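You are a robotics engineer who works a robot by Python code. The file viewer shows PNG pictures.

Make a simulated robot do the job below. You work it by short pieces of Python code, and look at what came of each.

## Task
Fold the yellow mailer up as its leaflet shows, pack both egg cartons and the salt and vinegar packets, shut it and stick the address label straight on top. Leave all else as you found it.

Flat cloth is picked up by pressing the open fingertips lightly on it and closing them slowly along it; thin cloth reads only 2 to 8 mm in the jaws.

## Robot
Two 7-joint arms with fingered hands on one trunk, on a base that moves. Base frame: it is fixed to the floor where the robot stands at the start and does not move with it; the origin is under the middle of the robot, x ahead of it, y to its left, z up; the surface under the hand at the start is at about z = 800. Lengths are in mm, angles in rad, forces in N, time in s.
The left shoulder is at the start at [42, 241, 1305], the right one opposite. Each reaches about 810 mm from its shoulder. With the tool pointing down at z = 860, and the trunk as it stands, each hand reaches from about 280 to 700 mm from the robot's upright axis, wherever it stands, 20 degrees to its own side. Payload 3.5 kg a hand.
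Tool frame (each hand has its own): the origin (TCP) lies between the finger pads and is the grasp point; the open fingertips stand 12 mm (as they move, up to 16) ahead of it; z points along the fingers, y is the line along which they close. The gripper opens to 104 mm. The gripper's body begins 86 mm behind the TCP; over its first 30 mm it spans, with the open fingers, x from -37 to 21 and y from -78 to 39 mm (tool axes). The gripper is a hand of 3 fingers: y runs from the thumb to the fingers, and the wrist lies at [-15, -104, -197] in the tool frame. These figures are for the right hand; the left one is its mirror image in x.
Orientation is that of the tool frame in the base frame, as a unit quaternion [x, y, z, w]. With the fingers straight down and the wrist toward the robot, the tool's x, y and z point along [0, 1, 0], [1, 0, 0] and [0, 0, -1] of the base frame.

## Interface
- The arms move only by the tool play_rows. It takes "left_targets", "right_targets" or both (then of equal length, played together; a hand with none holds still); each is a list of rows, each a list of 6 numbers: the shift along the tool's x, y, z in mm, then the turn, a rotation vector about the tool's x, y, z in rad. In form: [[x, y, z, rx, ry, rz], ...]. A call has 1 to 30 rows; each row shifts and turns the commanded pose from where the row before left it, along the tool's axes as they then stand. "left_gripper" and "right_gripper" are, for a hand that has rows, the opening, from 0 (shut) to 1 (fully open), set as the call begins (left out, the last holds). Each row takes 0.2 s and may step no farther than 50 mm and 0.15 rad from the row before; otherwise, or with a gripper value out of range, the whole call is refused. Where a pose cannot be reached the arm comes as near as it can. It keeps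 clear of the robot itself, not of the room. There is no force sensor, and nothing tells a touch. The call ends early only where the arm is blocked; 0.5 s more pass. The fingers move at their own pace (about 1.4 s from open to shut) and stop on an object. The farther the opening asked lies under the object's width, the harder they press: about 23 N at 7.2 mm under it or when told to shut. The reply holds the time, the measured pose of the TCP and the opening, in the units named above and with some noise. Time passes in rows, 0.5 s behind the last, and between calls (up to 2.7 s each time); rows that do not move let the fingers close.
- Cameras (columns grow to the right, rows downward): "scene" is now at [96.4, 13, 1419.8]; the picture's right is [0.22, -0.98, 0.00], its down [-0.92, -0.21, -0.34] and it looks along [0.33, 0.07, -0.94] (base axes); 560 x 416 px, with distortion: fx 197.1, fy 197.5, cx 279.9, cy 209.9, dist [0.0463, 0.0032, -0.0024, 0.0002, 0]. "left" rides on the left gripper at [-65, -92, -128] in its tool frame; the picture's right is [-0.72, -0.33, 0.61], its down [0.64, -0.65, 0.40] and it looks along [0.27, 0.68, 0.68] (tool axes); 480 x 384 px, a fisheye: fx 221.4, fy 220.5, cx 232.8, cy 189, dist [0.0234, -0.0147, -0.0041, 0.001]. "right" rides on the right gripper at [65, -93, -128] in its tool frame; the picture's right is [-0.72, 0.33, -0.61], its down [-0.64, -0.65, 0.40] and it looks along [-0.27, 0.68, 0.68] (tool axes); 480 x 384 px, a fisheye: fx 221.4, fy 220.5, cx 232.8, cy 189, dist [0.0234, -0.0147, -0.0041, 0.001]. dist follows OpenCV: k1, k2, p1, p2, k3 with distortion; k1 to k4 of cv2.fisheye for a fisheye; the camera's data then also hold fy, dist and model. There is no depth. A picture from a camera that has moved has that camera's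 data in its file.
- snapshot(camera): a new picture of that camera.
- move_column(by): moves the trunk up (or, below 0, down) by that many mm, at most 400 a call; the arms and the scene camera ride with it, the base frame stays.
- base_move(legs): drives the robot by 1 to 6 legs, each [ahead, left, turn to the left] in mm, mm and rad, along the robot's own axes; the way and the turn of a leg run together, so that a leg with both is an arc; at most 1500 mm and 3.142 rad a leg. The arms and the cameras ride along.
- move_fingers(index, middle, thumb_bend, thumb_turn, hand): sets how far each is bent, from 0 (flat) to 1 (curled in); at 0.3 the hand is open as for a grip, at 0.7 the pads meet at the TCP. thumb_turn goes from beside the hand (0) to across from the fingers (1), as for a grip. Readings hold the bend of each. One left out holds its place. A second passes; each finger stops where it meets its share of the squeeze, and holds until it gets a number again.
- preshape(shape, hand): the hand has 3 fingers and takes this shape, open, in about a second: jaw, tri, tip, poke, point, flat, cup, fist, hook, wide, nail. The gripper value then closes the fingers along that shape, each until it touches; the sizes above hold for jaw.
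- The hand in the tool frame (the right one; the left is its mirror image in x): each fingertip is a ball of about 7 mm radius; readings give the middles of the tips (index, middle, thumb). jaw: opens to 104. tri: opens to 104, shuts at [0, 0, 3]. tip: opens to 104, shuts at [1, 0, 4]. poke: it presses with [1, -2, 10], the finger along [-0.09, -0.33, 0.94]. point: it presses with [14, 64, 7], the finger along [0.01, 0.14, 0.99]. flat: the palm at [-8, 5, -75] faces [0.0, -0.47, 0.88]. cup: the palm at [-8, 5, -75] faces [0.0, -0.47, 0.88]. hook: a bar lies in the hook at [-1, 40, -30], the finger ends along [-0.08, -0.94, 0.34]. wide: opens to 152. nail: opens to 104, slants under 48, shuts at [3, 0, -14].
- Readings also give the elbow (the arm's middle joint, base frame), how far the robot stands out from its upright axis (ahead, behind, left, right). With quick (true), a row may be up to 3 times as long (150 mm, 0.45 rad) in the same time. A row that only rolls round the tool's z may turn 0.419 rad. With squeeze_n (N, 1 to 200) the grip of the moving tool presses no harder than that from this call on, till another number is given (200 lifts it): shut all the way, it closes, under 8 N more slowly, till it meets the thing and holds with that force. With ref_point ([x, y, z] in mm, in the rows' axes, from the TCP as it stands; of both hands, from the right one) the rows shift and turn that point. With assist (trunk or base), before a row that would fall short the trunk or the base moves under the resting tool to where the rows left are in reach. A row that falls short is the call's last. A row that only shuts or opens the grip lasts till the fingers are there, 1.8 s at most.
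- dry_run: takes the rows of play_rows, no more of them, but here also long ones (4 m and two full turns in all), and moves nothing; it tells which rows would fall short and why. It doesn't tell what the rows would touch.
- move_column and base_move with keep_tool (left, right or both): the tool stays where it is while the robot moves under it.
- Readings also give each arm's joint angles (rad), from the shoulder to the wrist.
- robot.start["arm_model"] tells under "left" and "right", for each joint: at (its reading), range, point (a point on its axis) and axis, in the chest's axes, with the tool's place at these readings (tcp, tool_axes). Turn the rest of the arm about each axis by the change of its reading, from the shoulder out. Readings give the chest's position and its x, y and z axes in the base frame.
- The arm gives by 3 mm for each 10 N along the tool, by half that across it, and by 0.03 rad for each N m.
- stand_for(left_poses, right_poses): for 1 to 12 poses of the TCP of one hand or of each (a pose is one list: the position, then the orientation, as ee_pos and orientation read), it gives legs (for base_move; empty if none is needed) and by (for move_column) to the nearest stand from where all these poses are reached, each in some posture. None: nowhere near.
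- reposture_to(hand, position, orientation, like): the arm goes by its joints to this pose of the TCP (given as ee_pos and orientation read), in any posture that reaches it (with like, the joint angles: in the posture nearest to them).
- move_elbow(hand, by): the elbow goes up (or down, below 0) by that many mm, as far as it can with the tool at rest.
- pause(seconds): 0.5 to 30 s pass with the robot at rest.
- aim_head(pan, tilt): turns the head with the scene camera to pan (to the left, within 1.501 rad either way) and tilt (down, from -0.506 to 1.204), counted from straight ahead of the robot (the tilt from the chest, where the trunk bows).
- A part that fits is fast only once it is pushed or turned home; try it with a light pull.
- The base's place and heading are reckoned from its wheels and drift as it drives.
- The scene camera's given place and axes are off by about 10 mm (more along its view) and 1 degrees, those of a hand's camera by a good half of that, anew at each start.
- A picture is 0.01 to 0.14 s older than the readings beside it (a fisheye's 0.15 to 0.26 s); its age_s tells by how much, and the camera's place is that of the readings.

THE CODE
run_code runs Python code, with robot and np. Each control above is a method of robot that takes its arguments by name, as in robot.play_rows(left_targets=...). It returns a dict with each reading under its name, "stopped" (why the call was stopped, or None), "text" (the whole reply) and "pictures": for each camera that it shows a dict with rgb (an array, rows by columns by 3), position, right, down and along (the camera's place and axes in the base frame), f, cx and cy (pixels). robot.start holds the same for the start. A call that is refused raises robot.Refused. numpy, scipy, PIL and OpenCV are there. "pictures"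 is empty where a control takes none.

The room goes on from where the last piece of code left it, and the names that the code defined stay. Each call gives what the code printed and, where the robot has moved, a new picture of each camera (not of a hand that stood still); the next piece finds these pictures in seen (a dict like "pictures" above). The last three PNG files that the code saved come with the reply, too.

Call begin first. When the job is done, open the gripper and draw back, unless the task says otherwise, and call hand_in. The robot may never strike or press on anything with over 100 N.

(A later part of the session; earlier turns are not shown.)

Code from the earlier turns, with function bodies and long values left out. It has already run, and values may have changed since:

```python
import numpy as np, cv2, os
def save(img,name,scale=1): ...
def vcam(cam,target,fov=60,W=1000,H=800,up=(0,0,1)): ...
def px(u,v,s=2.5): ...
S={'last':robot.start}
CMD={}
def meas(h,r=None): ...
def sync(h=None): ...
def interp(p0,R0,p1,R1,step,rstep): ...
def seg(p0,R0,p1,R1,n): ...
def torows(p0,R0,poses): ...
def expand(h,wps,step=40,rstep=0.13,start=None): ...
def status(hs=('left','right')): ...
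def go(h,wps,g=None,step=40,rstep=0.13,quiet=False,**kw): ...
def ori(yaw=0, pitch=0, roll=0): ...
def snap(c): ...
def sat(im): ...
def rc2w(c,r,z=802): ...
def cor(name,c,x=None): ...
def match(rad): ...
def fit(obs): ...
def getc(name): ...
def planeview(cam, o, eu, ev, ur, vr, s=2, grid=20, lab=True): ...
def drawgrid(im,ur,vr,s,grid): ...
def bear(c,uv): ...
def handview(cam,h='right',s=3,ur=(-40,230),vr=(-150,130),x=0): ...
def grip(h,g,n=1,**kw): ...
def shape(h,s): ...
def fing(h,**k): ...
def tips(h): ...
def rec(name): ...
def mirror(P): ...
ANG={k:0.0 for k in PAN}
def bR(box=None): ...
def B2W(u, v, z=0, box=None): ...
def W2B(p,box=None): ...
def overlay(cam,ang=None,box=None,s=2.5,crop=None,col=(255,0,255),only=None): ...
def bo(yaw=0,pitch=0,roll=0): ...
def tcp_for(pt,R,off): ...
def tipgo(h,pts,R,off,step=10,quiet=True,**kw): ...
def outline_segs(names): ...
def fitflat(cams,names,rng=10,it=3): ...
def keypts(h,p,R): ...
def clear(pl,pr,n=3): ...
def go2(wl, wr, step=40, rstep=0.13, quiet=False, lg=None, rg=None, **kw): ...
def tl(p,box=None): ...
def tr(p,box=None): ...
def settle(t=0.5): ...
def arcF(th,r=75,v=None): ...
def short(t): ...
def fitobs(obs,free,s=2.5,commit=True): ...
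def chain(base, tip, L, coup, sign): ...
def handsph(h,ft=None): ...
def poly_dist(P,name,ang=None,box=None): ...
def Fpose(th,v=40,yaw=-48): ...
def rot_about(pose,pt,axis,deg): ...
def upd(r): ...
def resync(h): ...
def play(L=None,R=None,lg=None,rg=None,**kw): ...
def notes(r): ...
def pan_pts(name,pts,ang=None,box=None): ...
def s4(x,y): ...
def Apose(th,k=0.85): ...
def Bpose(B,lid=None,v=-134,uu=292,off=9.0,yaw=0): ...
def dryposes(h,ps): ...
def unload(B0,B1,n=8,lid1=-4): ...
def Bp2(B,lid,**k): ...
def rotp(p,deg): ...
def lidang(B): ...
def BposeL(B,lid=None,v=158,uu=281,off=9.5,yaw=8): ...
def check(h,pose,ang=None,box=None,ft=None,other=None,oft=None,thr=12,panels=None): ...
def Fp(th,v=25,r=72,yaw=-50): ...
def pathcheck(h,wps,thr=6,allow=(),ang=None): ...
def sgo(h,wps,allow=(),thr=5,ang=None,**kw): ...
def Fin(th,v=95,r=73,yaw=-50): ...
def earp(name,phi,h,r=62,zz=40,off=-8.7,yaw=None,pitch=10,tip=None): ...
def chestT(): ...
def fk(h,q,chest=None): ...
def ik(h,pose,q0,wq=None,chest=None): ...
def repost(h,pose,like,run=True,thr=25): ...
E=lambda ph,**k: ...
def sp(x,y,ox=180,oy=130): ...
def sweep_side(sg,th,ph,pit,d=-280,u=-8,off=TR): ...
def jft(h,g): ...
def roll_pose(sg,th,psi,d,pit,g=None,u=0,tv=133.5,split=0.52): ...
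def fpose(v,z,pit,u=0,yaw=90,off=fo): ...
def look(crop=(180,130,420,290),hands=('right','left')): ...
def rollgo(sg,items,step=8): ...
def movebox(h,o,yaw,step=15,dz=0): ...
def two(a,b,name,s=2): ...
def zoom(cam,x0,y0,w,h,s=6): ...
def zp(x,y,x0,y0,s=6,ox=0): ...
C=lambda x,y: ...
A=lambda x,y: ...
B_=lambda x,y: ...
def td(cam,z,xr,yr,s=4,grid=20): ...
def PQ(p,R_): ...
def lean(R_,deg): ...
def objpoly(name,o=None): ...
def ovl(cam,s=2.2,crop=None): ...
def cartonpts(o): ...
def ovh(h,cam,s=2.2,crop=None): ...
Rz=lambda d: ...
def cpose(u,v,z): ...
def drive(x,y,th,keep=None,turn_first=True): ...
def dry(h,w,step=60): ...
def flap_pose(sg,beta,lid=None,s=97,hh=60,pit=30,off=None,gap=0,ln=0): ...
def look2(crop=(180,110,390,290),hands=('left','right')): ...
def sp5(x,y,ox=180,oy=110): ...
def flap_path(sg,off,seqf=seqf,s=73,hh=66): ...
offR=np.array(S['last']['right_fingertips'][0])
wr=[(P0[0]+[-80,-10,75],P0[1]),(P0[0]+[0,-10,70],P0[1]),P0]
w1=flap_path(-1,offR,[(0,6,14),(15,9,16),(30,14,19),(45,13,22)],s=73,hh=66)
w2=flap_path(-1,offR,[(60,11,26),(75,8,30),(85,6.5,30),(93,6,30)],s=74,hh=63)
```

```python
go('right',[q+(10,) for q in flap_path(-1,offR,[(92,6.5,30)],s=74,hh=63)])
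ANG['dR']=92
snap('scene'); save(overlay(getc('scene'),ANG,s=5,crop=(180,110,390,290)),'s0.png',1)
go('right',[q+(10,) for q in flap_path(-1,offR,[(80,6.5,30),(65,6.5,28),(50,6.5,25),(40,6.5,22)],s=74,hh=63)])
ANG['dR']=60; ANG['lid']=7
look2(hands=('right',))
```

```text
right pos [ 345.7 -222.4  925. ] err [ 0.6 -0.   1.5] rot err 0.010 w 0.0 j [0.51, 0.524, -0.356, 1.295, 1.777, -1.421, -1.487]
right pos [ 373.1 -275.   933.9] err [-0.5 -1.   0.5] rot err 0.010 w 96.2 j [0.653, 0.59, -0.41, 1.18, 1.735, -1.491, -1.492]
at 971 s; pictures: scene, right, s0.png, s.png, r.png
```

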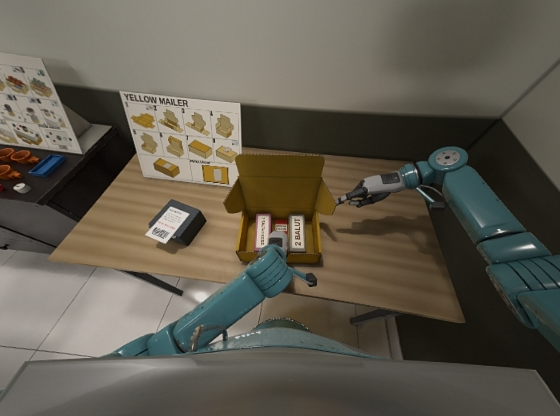

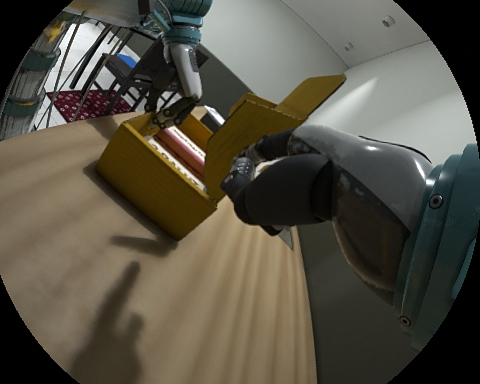

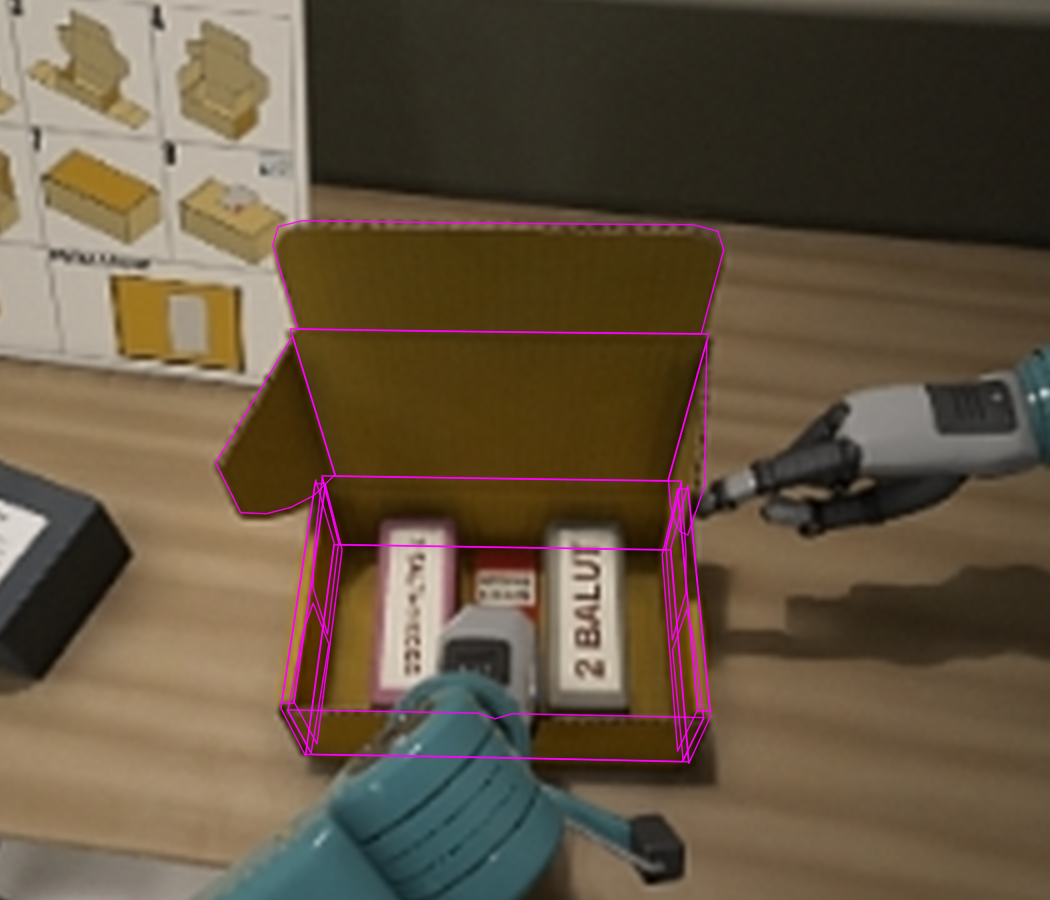

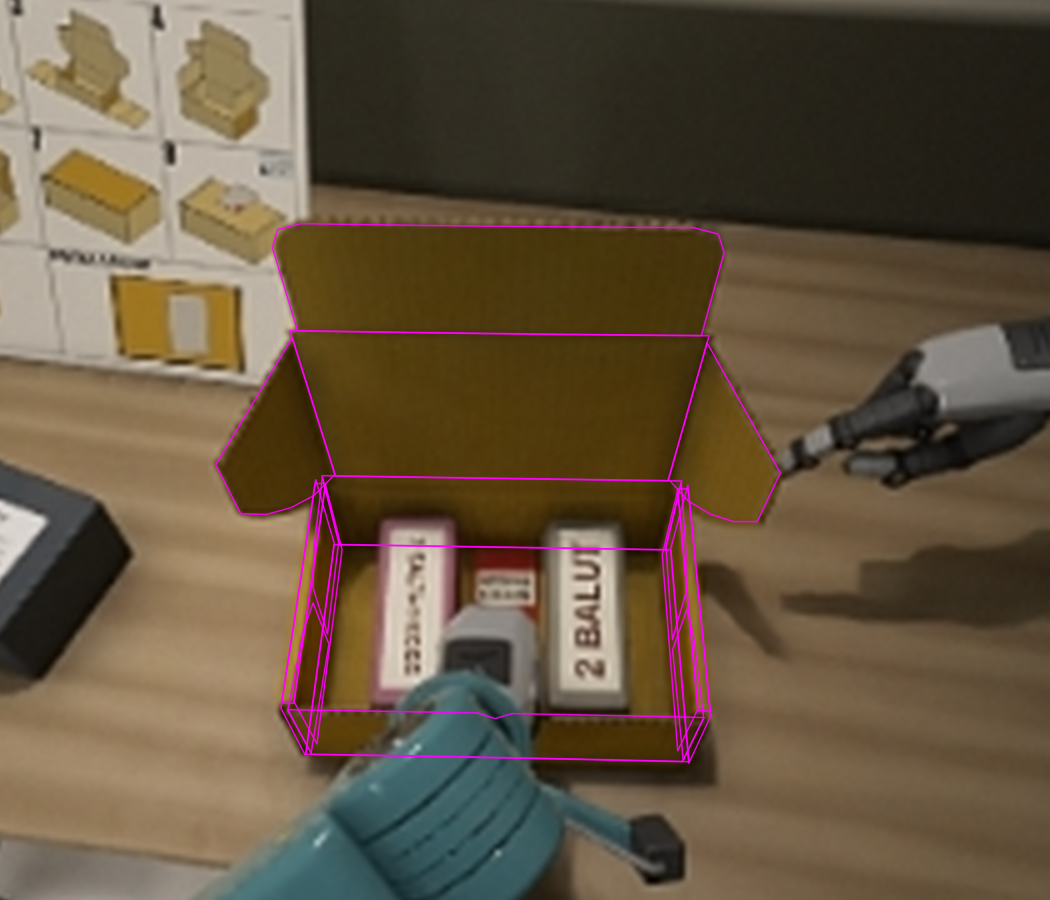

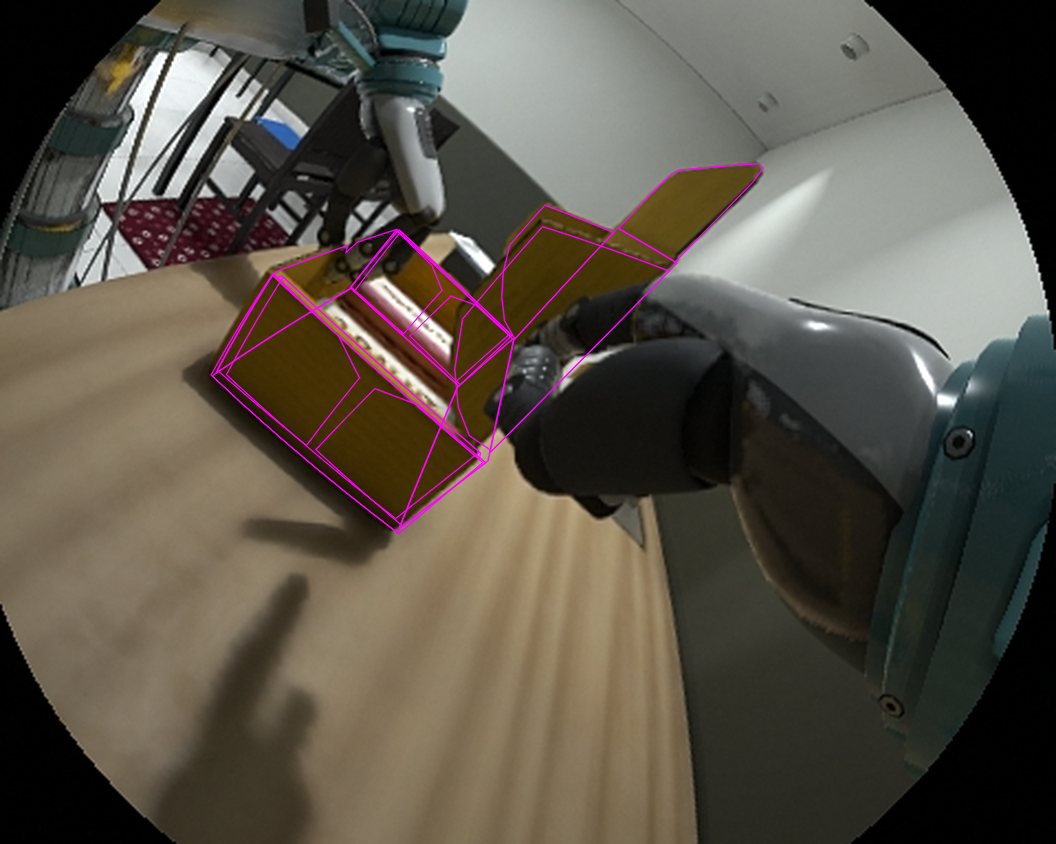

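```python
ANG['lid']=5.5
def tuck_pose(T,lid,pit,v=-40,d=66,off=0):
    a=dict(ANG); a['T']=T; a['lid']=lid
    p=pan_pts('T',[(316+d,v,off)],a)[0]
    return (p,bo(0,pit)),a
seqT=[(0,5.5,20),(8,15,32),(20,16,42),(35,15,52),(50,14,60),(65,13,68),(80,12,75),(92,12,80),(100,12,85)]
for v in (-40,-80):
  print('v',v)
  for T,l,pt in seqT:
    q,a=tuck_pose(T,l,pt,v)
    print(T,W2B(q[0]),'wrist',W2B(q[0]+q[1].apply([-15,-104,-197])),check('right',q,a,ft=jft('right',0.02),other=CMD['left'],thr=10))
print({k:S['last'][k] for k in S['last'] if 'stands' in k or 'elbow' in k or 'chest' in k})
```

```text
v -40
0 [ 71.2 -40.  304. ] wrist [-93.9 -55.  453.6] {'th3-T': -0.8, 'mid3-T': 0.3, 'idx3-T': 0.3, 'idx2-T': 7.8, 'mid2-T': 9.3}
8 [ 26.4 -40.  296.5] wrist [-166.2  -55.   408.5] {'th3-T': -0.3, 'mid3-T': 0.1, 'idx3-T': 0.1, 'idx2-T': 8.9}
20 [ 10.5 -40.  289.1] wrist [-198.6  -55.   365.9] {'mid3-T': -0.1, 'th3-T': -0.1, 'idx3-T': -0.1, 'idx2-T': 9.5, 'hands cam/wrist': 14.9}
35 [  0.9 -40.  279.3] wrist [-218.4  -55.   318.6] {'hands cam/wrist': -24.3, 'mid3-T': -0.3, 'idx3-T': -0.3, 'th3-T': 0.2}
50 [ -5.8 -40.  266.7] wrist [-228.4  -55.   275.2] {'hands cam/wrist': -45.9, 'mid3-T': -0.7, 'idx3-T': -0.7, 'th3-T': 0.5}
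65 [ -9.1 -40.  252.3] wrist [-230.7  -55.   229.7] {'hands cam/wrist': -35.3, 'mid3-T': -1.2, 'idx3-T': -1.2, 'th3-T': 0.8}
80 [ -8.6 -40.  236.8] wrist [-225.8  -55.   187.3] {'hands wrist/camarm': -37.5, 'mid3-T': -1.8, 'idx3-T': -1.8, 'th3-T': 0.9}
92 [ -7.3 -40.  223.1] wrist [-219.3  -55.   154.9] {'hands wrist/cam': -33.5, 'mid3-T': -2.6, 'idx3-T': -2.6, 'th3-T': 0.9, 'th2-T': 9.4}
100 [ -4.8 -40.  214.2] wrist [-210.1  -55.   127.8] {'hands wrist/cam': -13.2, 'mid3-T': -2.9, 'idx3-T': -2.9, 'th3-T': 0.9, 'th2-T': 8.8}
v -80
0 [ 71.2 -80.  304. ] wrist [-93.9 -95.  453.6] {'th3-T': -0.8, 'mid3-T': 0.3, 'idx3-T': 0.3, 'idx2-T': 7.8, 'mid2-T': 9.3}
8 [ 26.4 -80.  296.5] wrist [-166.2  -95.   408.5] {'th3-T': -0.3, 'mid3-T': 0.1, 'idx3-T': 0.1, 'idx2-T': 8.9}
20 [ 10.5 -80.  289.1] wrist [-198.6  -95.   365.9] {'mid3-T': -0.1, 'th3-T': -0.1, 'idx3-T': -0.1, 'idx2-T': 9.5, 'hands cam/wrist': 20.0}
35 [  0.9 -80.  279.3] wrist [-218.4  -95.   318.6] {'hands cam/wrist': -14.7, 'mid3-T': -0.3, 'idx3-T': -0.3, 'th3-T': 0.2}
50 [ -5.8 -80.  266.7] wrist [-228.4  -95.   275.2] {'hands cam/wrist': -29.6, 'mid3-T': -0.7, 'idx3-T': -0.7, 'th3-T': 0.5}
65 [ -9.1 -80.  252.3] wrist [-230.7  -95.   229.7] {'hands cam/wrist': -25.5, 'mid3-T': -1.2, 'idx3-T': -1.2, 'th3-T': 0.8}
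80 [ -8.6 -80.  236.8] wrist [-225.8  -95.   187.3] {'hands wrist/cam': -24.9, 'mid3-T': -1.8, 'idx3-T': -1.8, 'th3-T': 0.9}
92 [ -7.3 -80.  223.1] wrist [-219.3  -95.   154.9] {'hands wrist/cam': -25.4, 'mid3-T': -2.6, 'idx3-T': -2.6, 'th3-T': 0.9, 'th2-T': 9.4}
100 [ -4.8 -80.  214.2] wrist [-210.1  -95.   127.8] {'hands wrist/cam': -9.1, 'mid3-T': -2.9, 'idx3-T': -2.9, 'th3-T': 0.9, 'th2-T': 8.8}
{'left_elbow': [-17.6, 190.6, 988.3], 'right_elbow': [101.4, -453.4, 1088.0], 'stands out': [527.0, 240.0, 317.0, 471.0], 'chest position': [-77.9, -55.9, 1290.7], 'chest axes': [[0.9976, -0.0025, -0.0694], [0.0025, 1.0, 0.0], [0.0694, -0.0001, 0.9976]]}
at 971 s; pictures: none, as the robot has not moved
```

```python
go('left',[(B2W(-78.7,0,62),bo(0))],quiet=True)
grip('left',0.3,n=3)
sgo('left',[(B2W(-79.5,0,112),bo(-3),20),(B2W(-70,70,140),bo(-45,5)),(B2W(-52,120,125),bo(-90,5))])
p,R_=CMD['right']
sgo('right',[(p+[0,-25,10],R_),(B2W(0,-270,220),bo(60,20))])
look2()
```

```text
left pos [265.   69.7 925.4] err [-3.   0.1  0.4] rot err 0.006 w 32.0 j [0.586, 0.768, -0.812, 1.906, 1.429, -1.162, -0.85]
right pos [ 314.8 -319.9 1020.5] err [-0.4  1.1  0.5] rot err 0.012 w 96.2 j [0.098, 0.976, -0.03, 1.986, 1.669, -1.019, -0.778]
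at 979 s; pictures: scene, right, left, s.png, l.png, r.png
```

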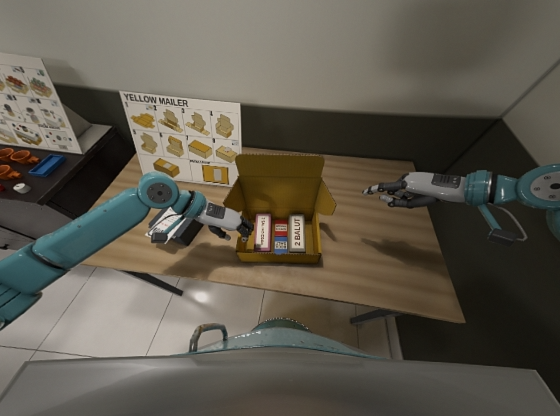

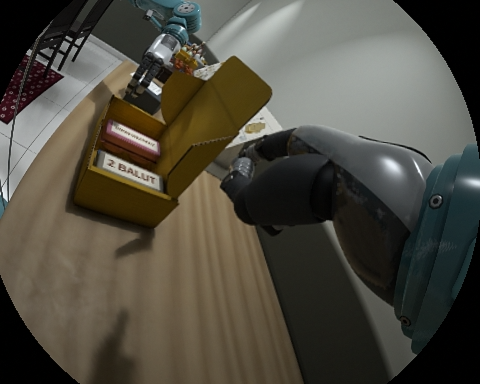

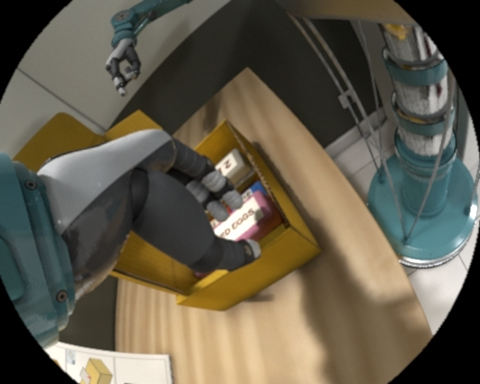

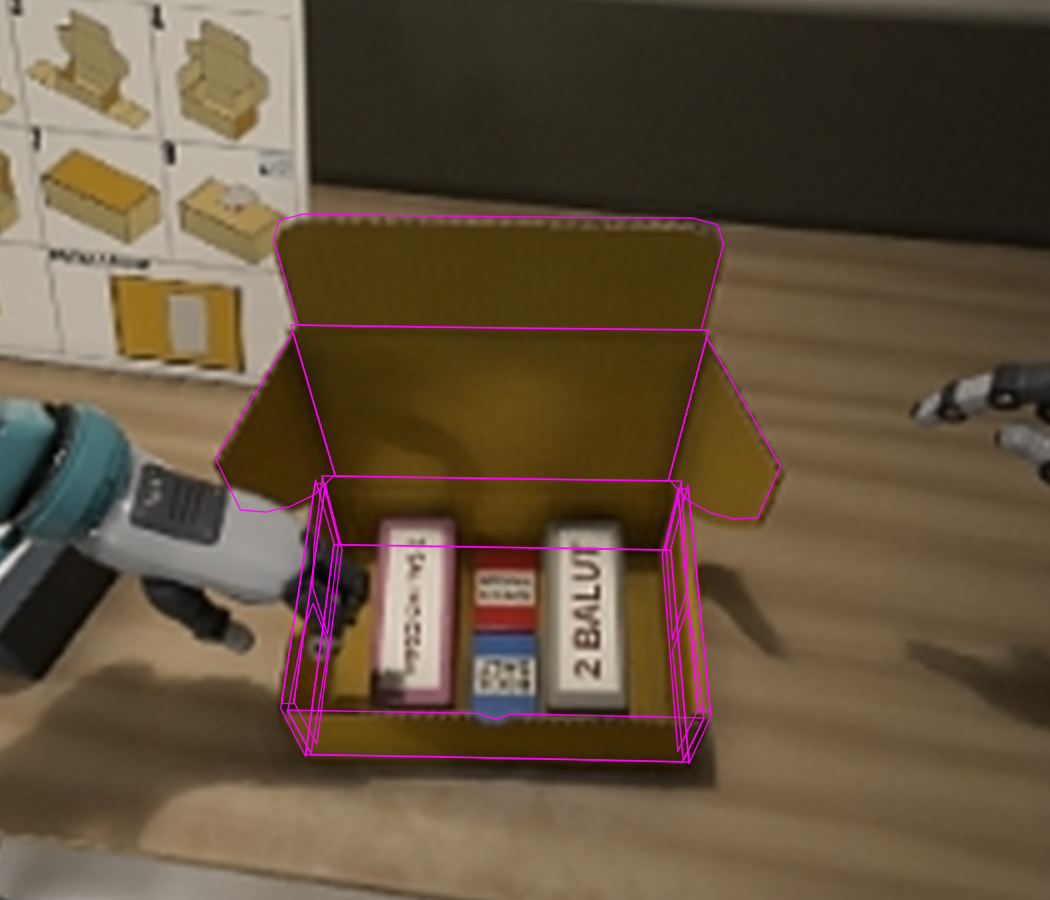

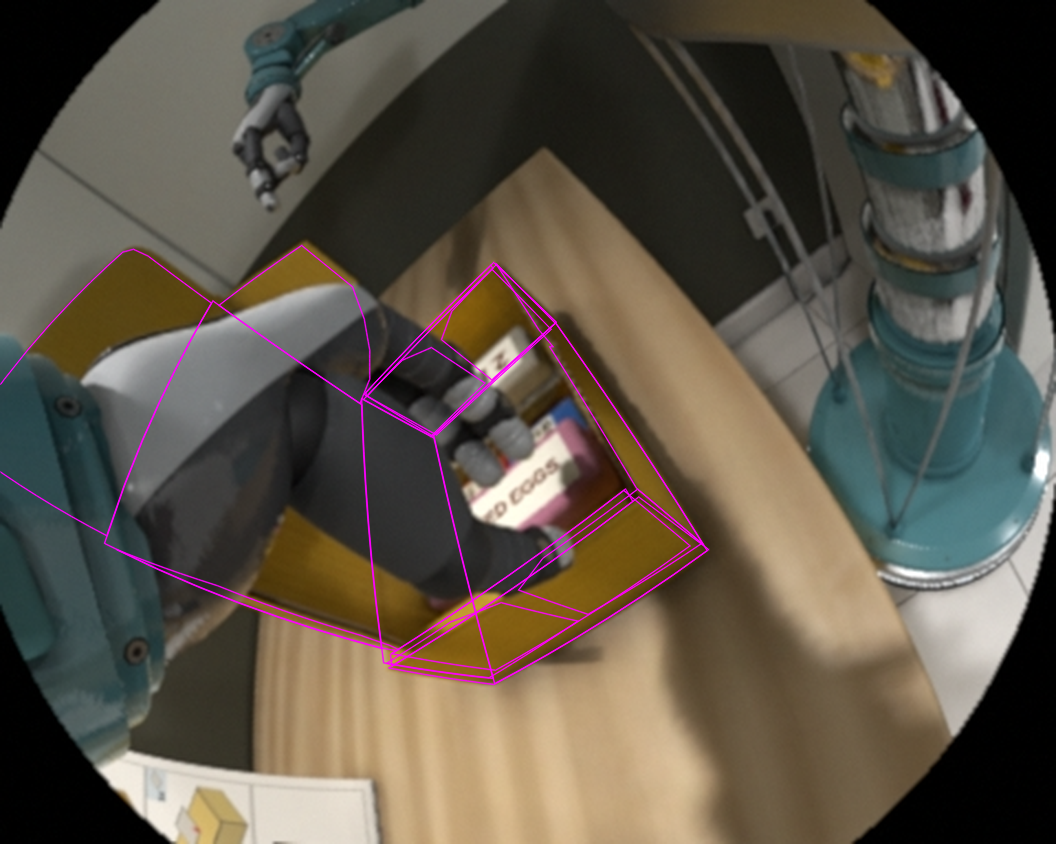

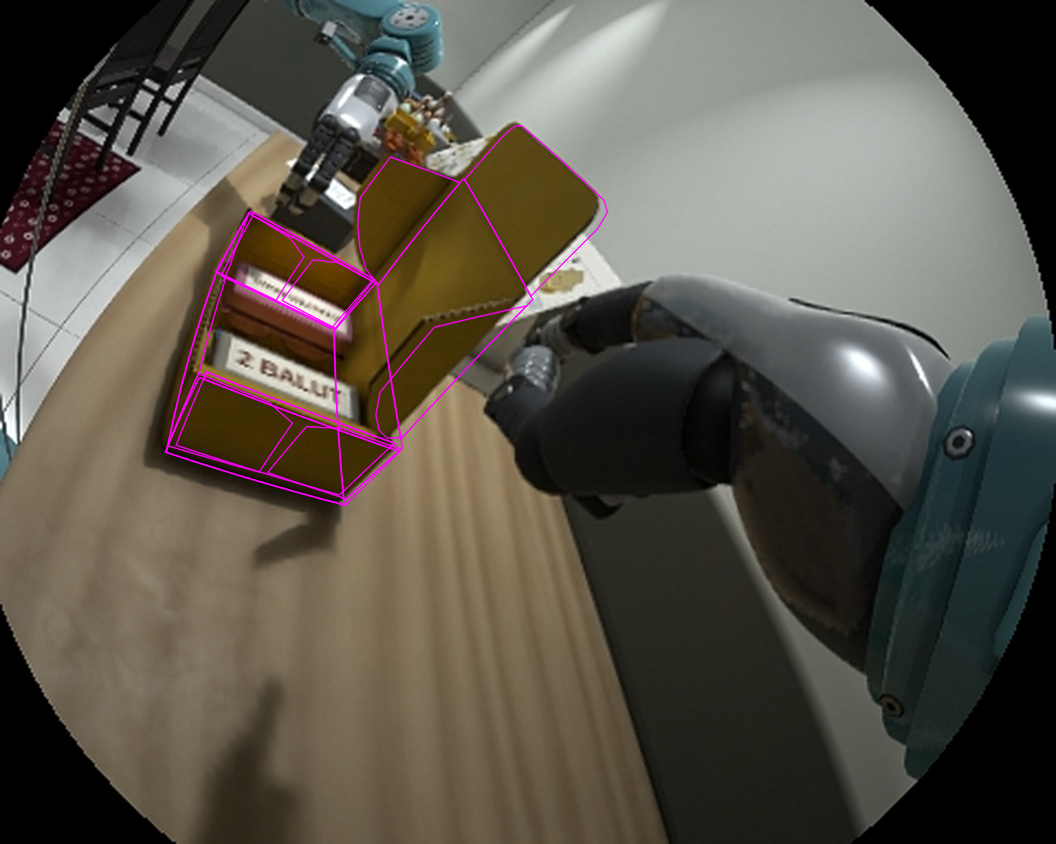

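```python
shape('right','jaw'); grip('right',0.4,n=3)
a=dict(ANG); a['lid']=18
for ln in (0,-10,10):
    q=(B2W(-50,120,66),lean(bo(-90,5),ln)); print(ln,W2B(q[0]+q[1].apply([15,-104,-197])),check('left',q,a,ft=jft('left',0.05),thr=25,panels=['dL','F','lid']))
q0,a0=tuck_pose(0,5.5,20,-40)
wr=[(B2W(-20,-200,320),bo(30,20)),(q0[0]+q0[1].apply([0,0,-45]),q0[1]),q0]
print(pathcheck('right',wr,thr=8))
wt=[tuck_pose(T,l,pt,-40)[0] for T,l,pt in seqT]
print(dry('right',wr+wt))
```

```text
0 [-35.  240.8 253.2] {'palm-dL': 8.4, 'idx2-F': 14.1, 'idx3-F': 15.2, 'idx1-F': 17.4, 'wrist-dL': 22.7, 'th3-F': 23.6}
-10 [ -1.  240.3 247.6] {'palm-dL': -8.4, 'wrist-dL': 13.4, 'idx3-F': 15.3, 'idx2-F': 16.2, 'th1-dL': 18.5, 'idx1-F': 22.6, 'th3-F': 23.1}
10 [-69.4 240.7 252.8] {'idx2-F': 10.5, 'idx1-F': 12.1, 'idx3-F': 14.0, 'th3-F': 24.1}
{}
right hand would fall short: row 3, 4, 5, 12, 13, 14, 15, 16, 17 (row 3: joint 4 at its end (1 is at the shoulder); short by 15.0 mm and 0.07 rad; another posture of the
at 982 s; pictures: scene, right
```

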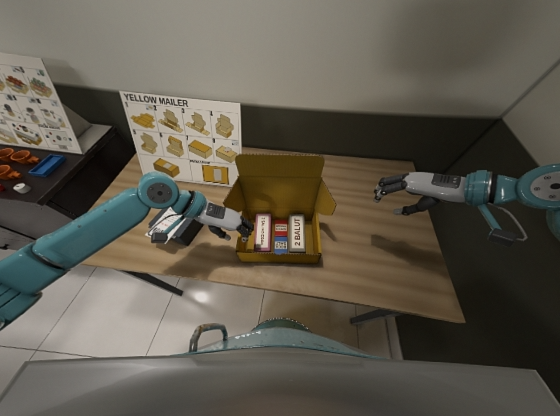

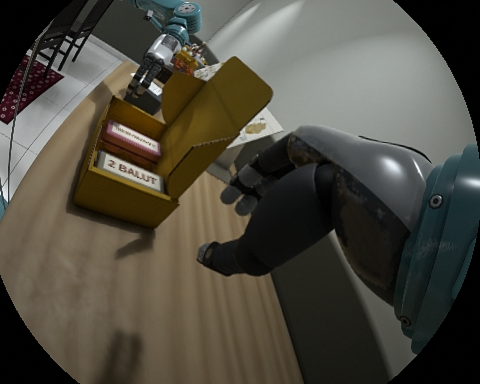

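```python
AM=robot.start['arm_model']
def track(h,poses,q0,chest):
    lo,hi=np.array(AM[h]['range']).T; q=np.array(q0,float); out=[]
    for P in poses:
        q,e=ik(h,P,q,wq=np.array([.5,.5,2,.2,.2,.2,.2]),chest=chest); out.append((e,np.minimum(q-lo,hi-q).min(),int(np.minimum(q-lo,hi-q).argmin())+1,q.copy()))
    return out
cp,cR=chestT()
qr=S['last']['right_joint angles']; ql=S['last']['left_joint angles']
HL=(B2W(-45,120,66),lean(bo(-90,5),8))
full=expand('right',wr+wt,step=50,rstep=0.2)
for dx,dy,dz in [(-60,0,0),(-100,0,0),(-60,0,70),(-100,0,70),(-100,0,120),(-60,0,120),(-80,50,80)]:
    ch=(cp+[dx,dy,dz],cR)
    o=track('right',full,qr,ch); ol=track('left',[HL],ql,ch)
    i=np.argmin([x[1] for x in o])
    print(dx,dy,dz,'maxerr %.1f'%max(x[0] for x in o),'min margin %.2f j%d at %d'%(o[i][1],o[i][2],i),'q end',o[-1][3],'| left %.1f %.2f'%ol[0][:2],ol[0][3][3])
```

```text
-60 0 0 maxerr 0.0 min margin 0.01 j2 at 5 q end [-0.  -0.1 -0.5  1.5 -2.6 -0.9  2.4] | left 0.0 0.92 1.5883221895617887
-100 0 0 maxerr 0.0 min margin 0.01 j2 at 5 q end [ 0.1 -0.2 -0.5  1.4 -2.7 -0.8  2.4] | left 0.0 0.91 1.3913071885120427
-60 0 70 maxerr 0.0 min margin 0.01 j2 at 5 q end [ 0.  -0.2 -0.5  1.1 -2.8 -1.1  2.6] | left 0.0 0.92 1.3541060245431233
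-100 0 70 maxerr 0.0 min margin 0.01 j2 at 5 q end [ 0.2 -0.2 -0.4  0.9 -2.8 -1.1  2.6] | left 0.0 0.83 1.1352523240441632
-100 0 120 maxerr 0.3 min margin 0.01 j2 at 6 q end [ 0.5 -0.3 -0.4  0.2 -2.8 -1.5  2.8] | left 0.0 0.73 0.8628974071236913
-60 0 120 maxerr 0.0 min margin 0.01 j2 at 5 q end [ 0.2 -0.2 -0.4  0.7 -2.8 -1.4  2.7] | left 0.0 0.83 1.1279508410289145
-80 50 80 maxerr 0.0 min margin 0.01 j2 at 6 q end [ 0.  -0.2 -0.2  1.1  0.   1.1 -0.3] | left 0.0 0.75 1.1955635520402335
at 982 s; pictures: none, as the robot has not moved
```

```python
drive(-175,-56.4,0,keep='both')
r=upd(robot.move_column(by=50,keep_tool='both')); CMD['left']=meas('left'); CMD['right']=meas('right')
print(S['last']['chest position']); status()
wr=[(B2W(10,-190,300),bo(30,20)),(q0[0]+q0[1].apply([0,0,-45]),q0[1]),q0]
print(pathcheck('right',wr,thr=8))
ps=expand('right',wr+wt,step=60,rstep=0.2)
print(len(ps),robot.dry_run(right_targets=torows(*CMD['right'],ps))['text'])
look2(hands=())
```

```text
NOTE: stopped in leg 1: the robot was blocked (the scanner: something stands in the base's way); the commanded pose is now the measured one ["stopped in leg 1: the robot was blocked (the scanner: something stands in the base's way); the commanded pose is now the measured one"]
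stopped in leg 1: the robot was blocked (the scanner: something stands in the base's way); the commanded pose is now the measured one [-107.2, -56.6, -0.005] [265.2  69.9 922.6] [ 314.3 -320.1 1020.6]
[-89.2, -56.0, 1340.1]
left pos [265.3  70.1 922.2] err [0. 0. 0.] rot err 0.000 w 32.0 j [0.532, 0.705, -0.85, 1.733, 1.419, -1.1, -0.993]
right pos [ 313.1 -320.1 1019.3] err [0. 0. 0.] rot err 0.000 w 41.3 j [0.087, 0.888, -0.11, 1.854, 1.639, -0.995, -0.92]
{}
17 every row is in reach
right fingertips at the last pose, as now bent (base frame): [[319.0, -85.0, 1043.0], [319.0, -102.0, 1043.0], [313.0, -91.0, 986.0]]
at 985 s; pictures: scene, s.png
```

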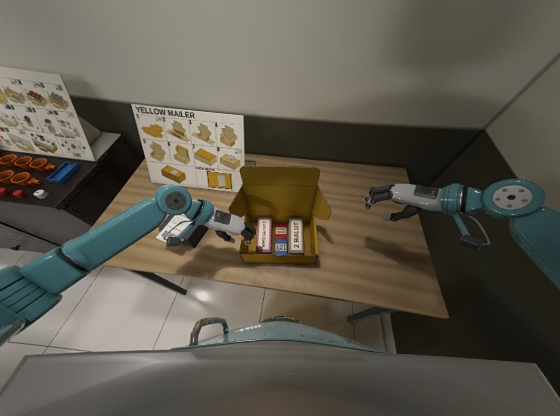

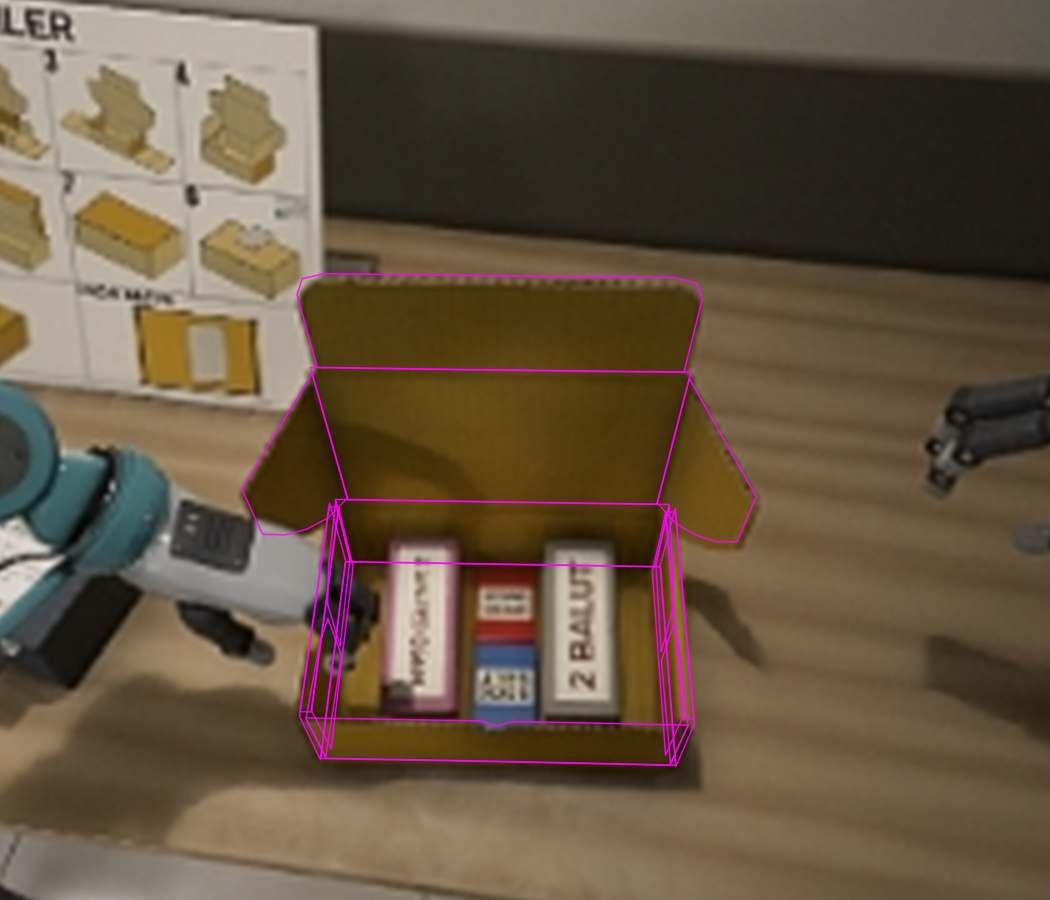

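```python
Rl=lean(bo(-90,3),8)
sgo('left',[(B2W(-46,120.3,112),Rl),(B2W(-43,120.3,66),Rl,15)],allow=('SL','bL','IL','eFL'))
print(W2B(meas('left')[0]))
sgo('right',wr[:2])
look2()
```

```text
left pos [277.4  67.7 867. ] err [ 0.4 -2.1  1. ] rot err 0.002 w 32.0 j [0.459, 0.658, -0.894, 1.644, 1.272, -0.927, -1.112]
[-42.5 118.2  67. ]
right pos [ 372.4  -93.9 1146.8] err [-1.4 -2.2  0.5] rot err 0.006 w 41.7 j [0.668, 0.059, -0.792, 2.11, -0.237, -1.801, 0.719]
at 989 s; pictures: scene, right, left, s.png, l.png, r.png
```

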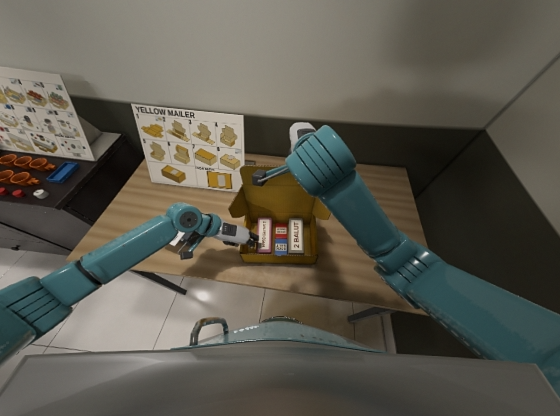

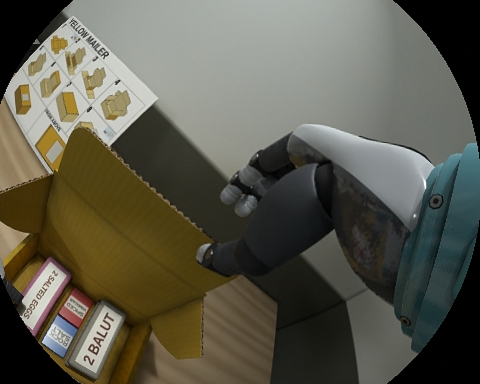

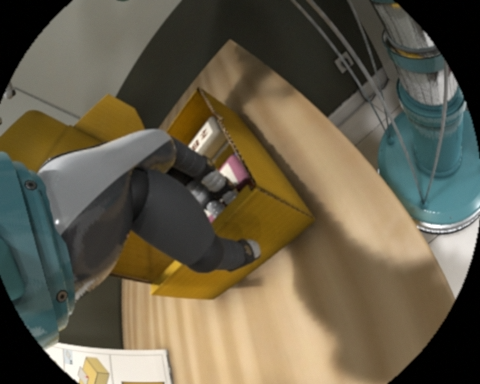

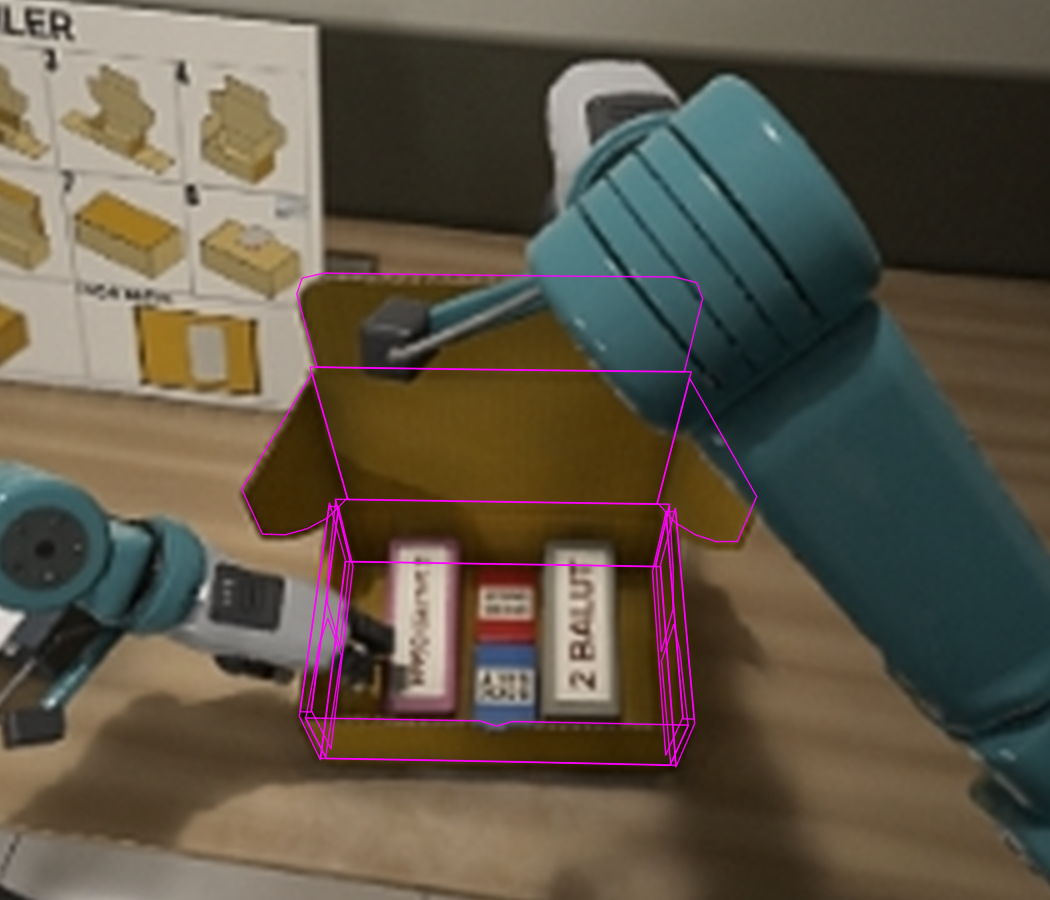

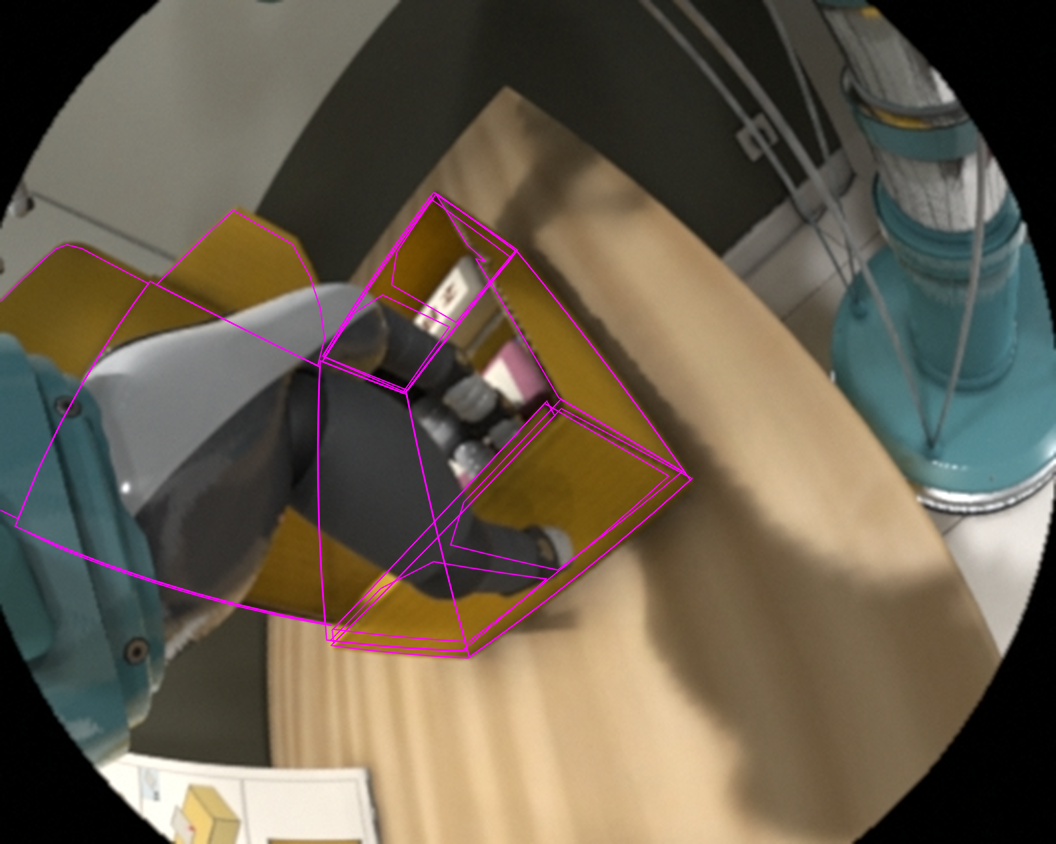

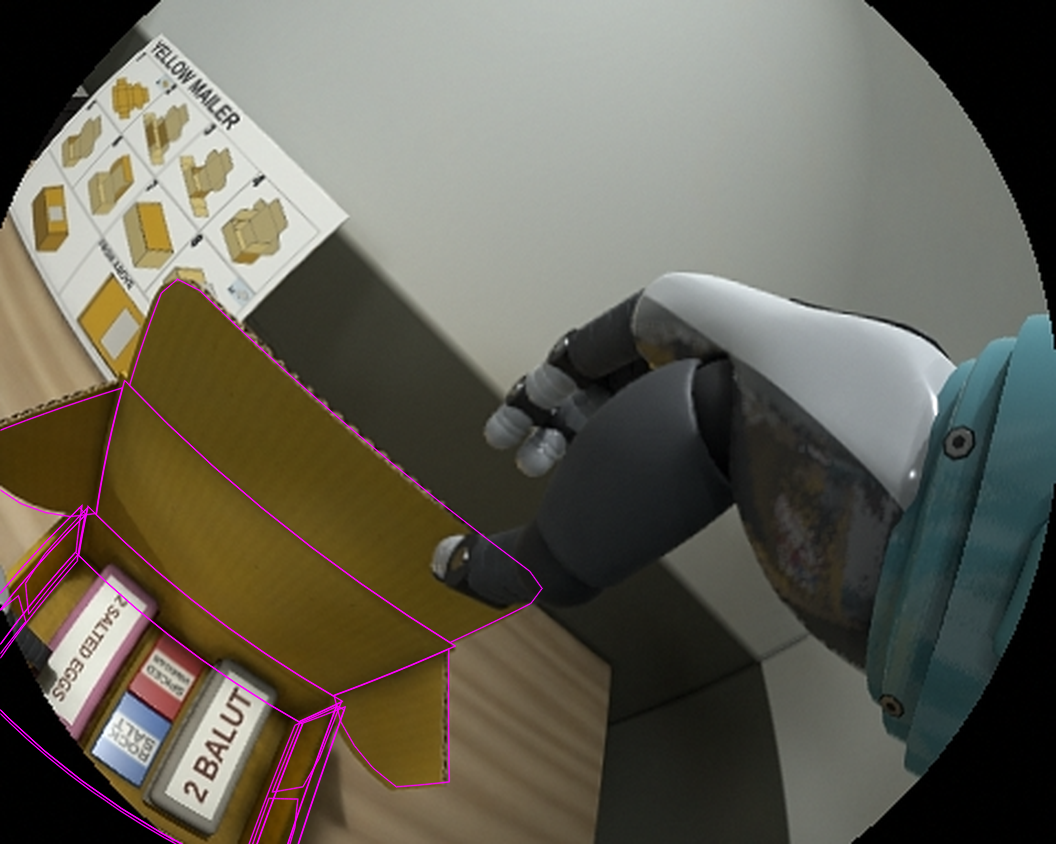

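```python
go('left',[(B2W(-43,121.5,66),Rl)],quiet=True)
grip('left',0.0,n=5,squeeze_n=18); go('left',[(B2W(-43,121.5,62.5),Rl)])
q0=tuck_pose(0,6,20,-40,d=66)[0]
go('right',[q0+(15,)])
grip('right',0.0,n=6,squeeze_n=23); status(['right'])
go('right',[q+(12,) for q in wt[1:3]])
ANG['T']=20; ANG['lid']=16
look2()
```

```text
left pos [278.3  71.  865.7] err [ 1.3 -0.   3.2] rot err 0.004 w 2.6 j [0.459, 0.66, -0.892, 1.642, 1.278, -0.927, -1.121]
right pos [ 386.2  -95.3 1105.7] err [-1.1 -3.5  1.8] rot err 0.006 w 41.7 j [0.611, 0.106, -0.817, 2.025, -0.248, -1.649, 0.777]
right pos [ 386.1  -95.  1105.5] err [-1.2 -3.2  1.6] rot err 0.005 w 0.1 j [0.609, 0.106, -0.817, 2.025, -0.248, -1.649, 0.778]
right pos [ 328.   -93.  1095.2] err [-0.5 -1.9  6.1] rot err 0.010 w 0.1 j [0.38, 0.271, -1.112, 2.192, -0.817, -1.447, 1.054]
at 998 s; pictures: scene, right, left, s.png, l.png, r.png
```

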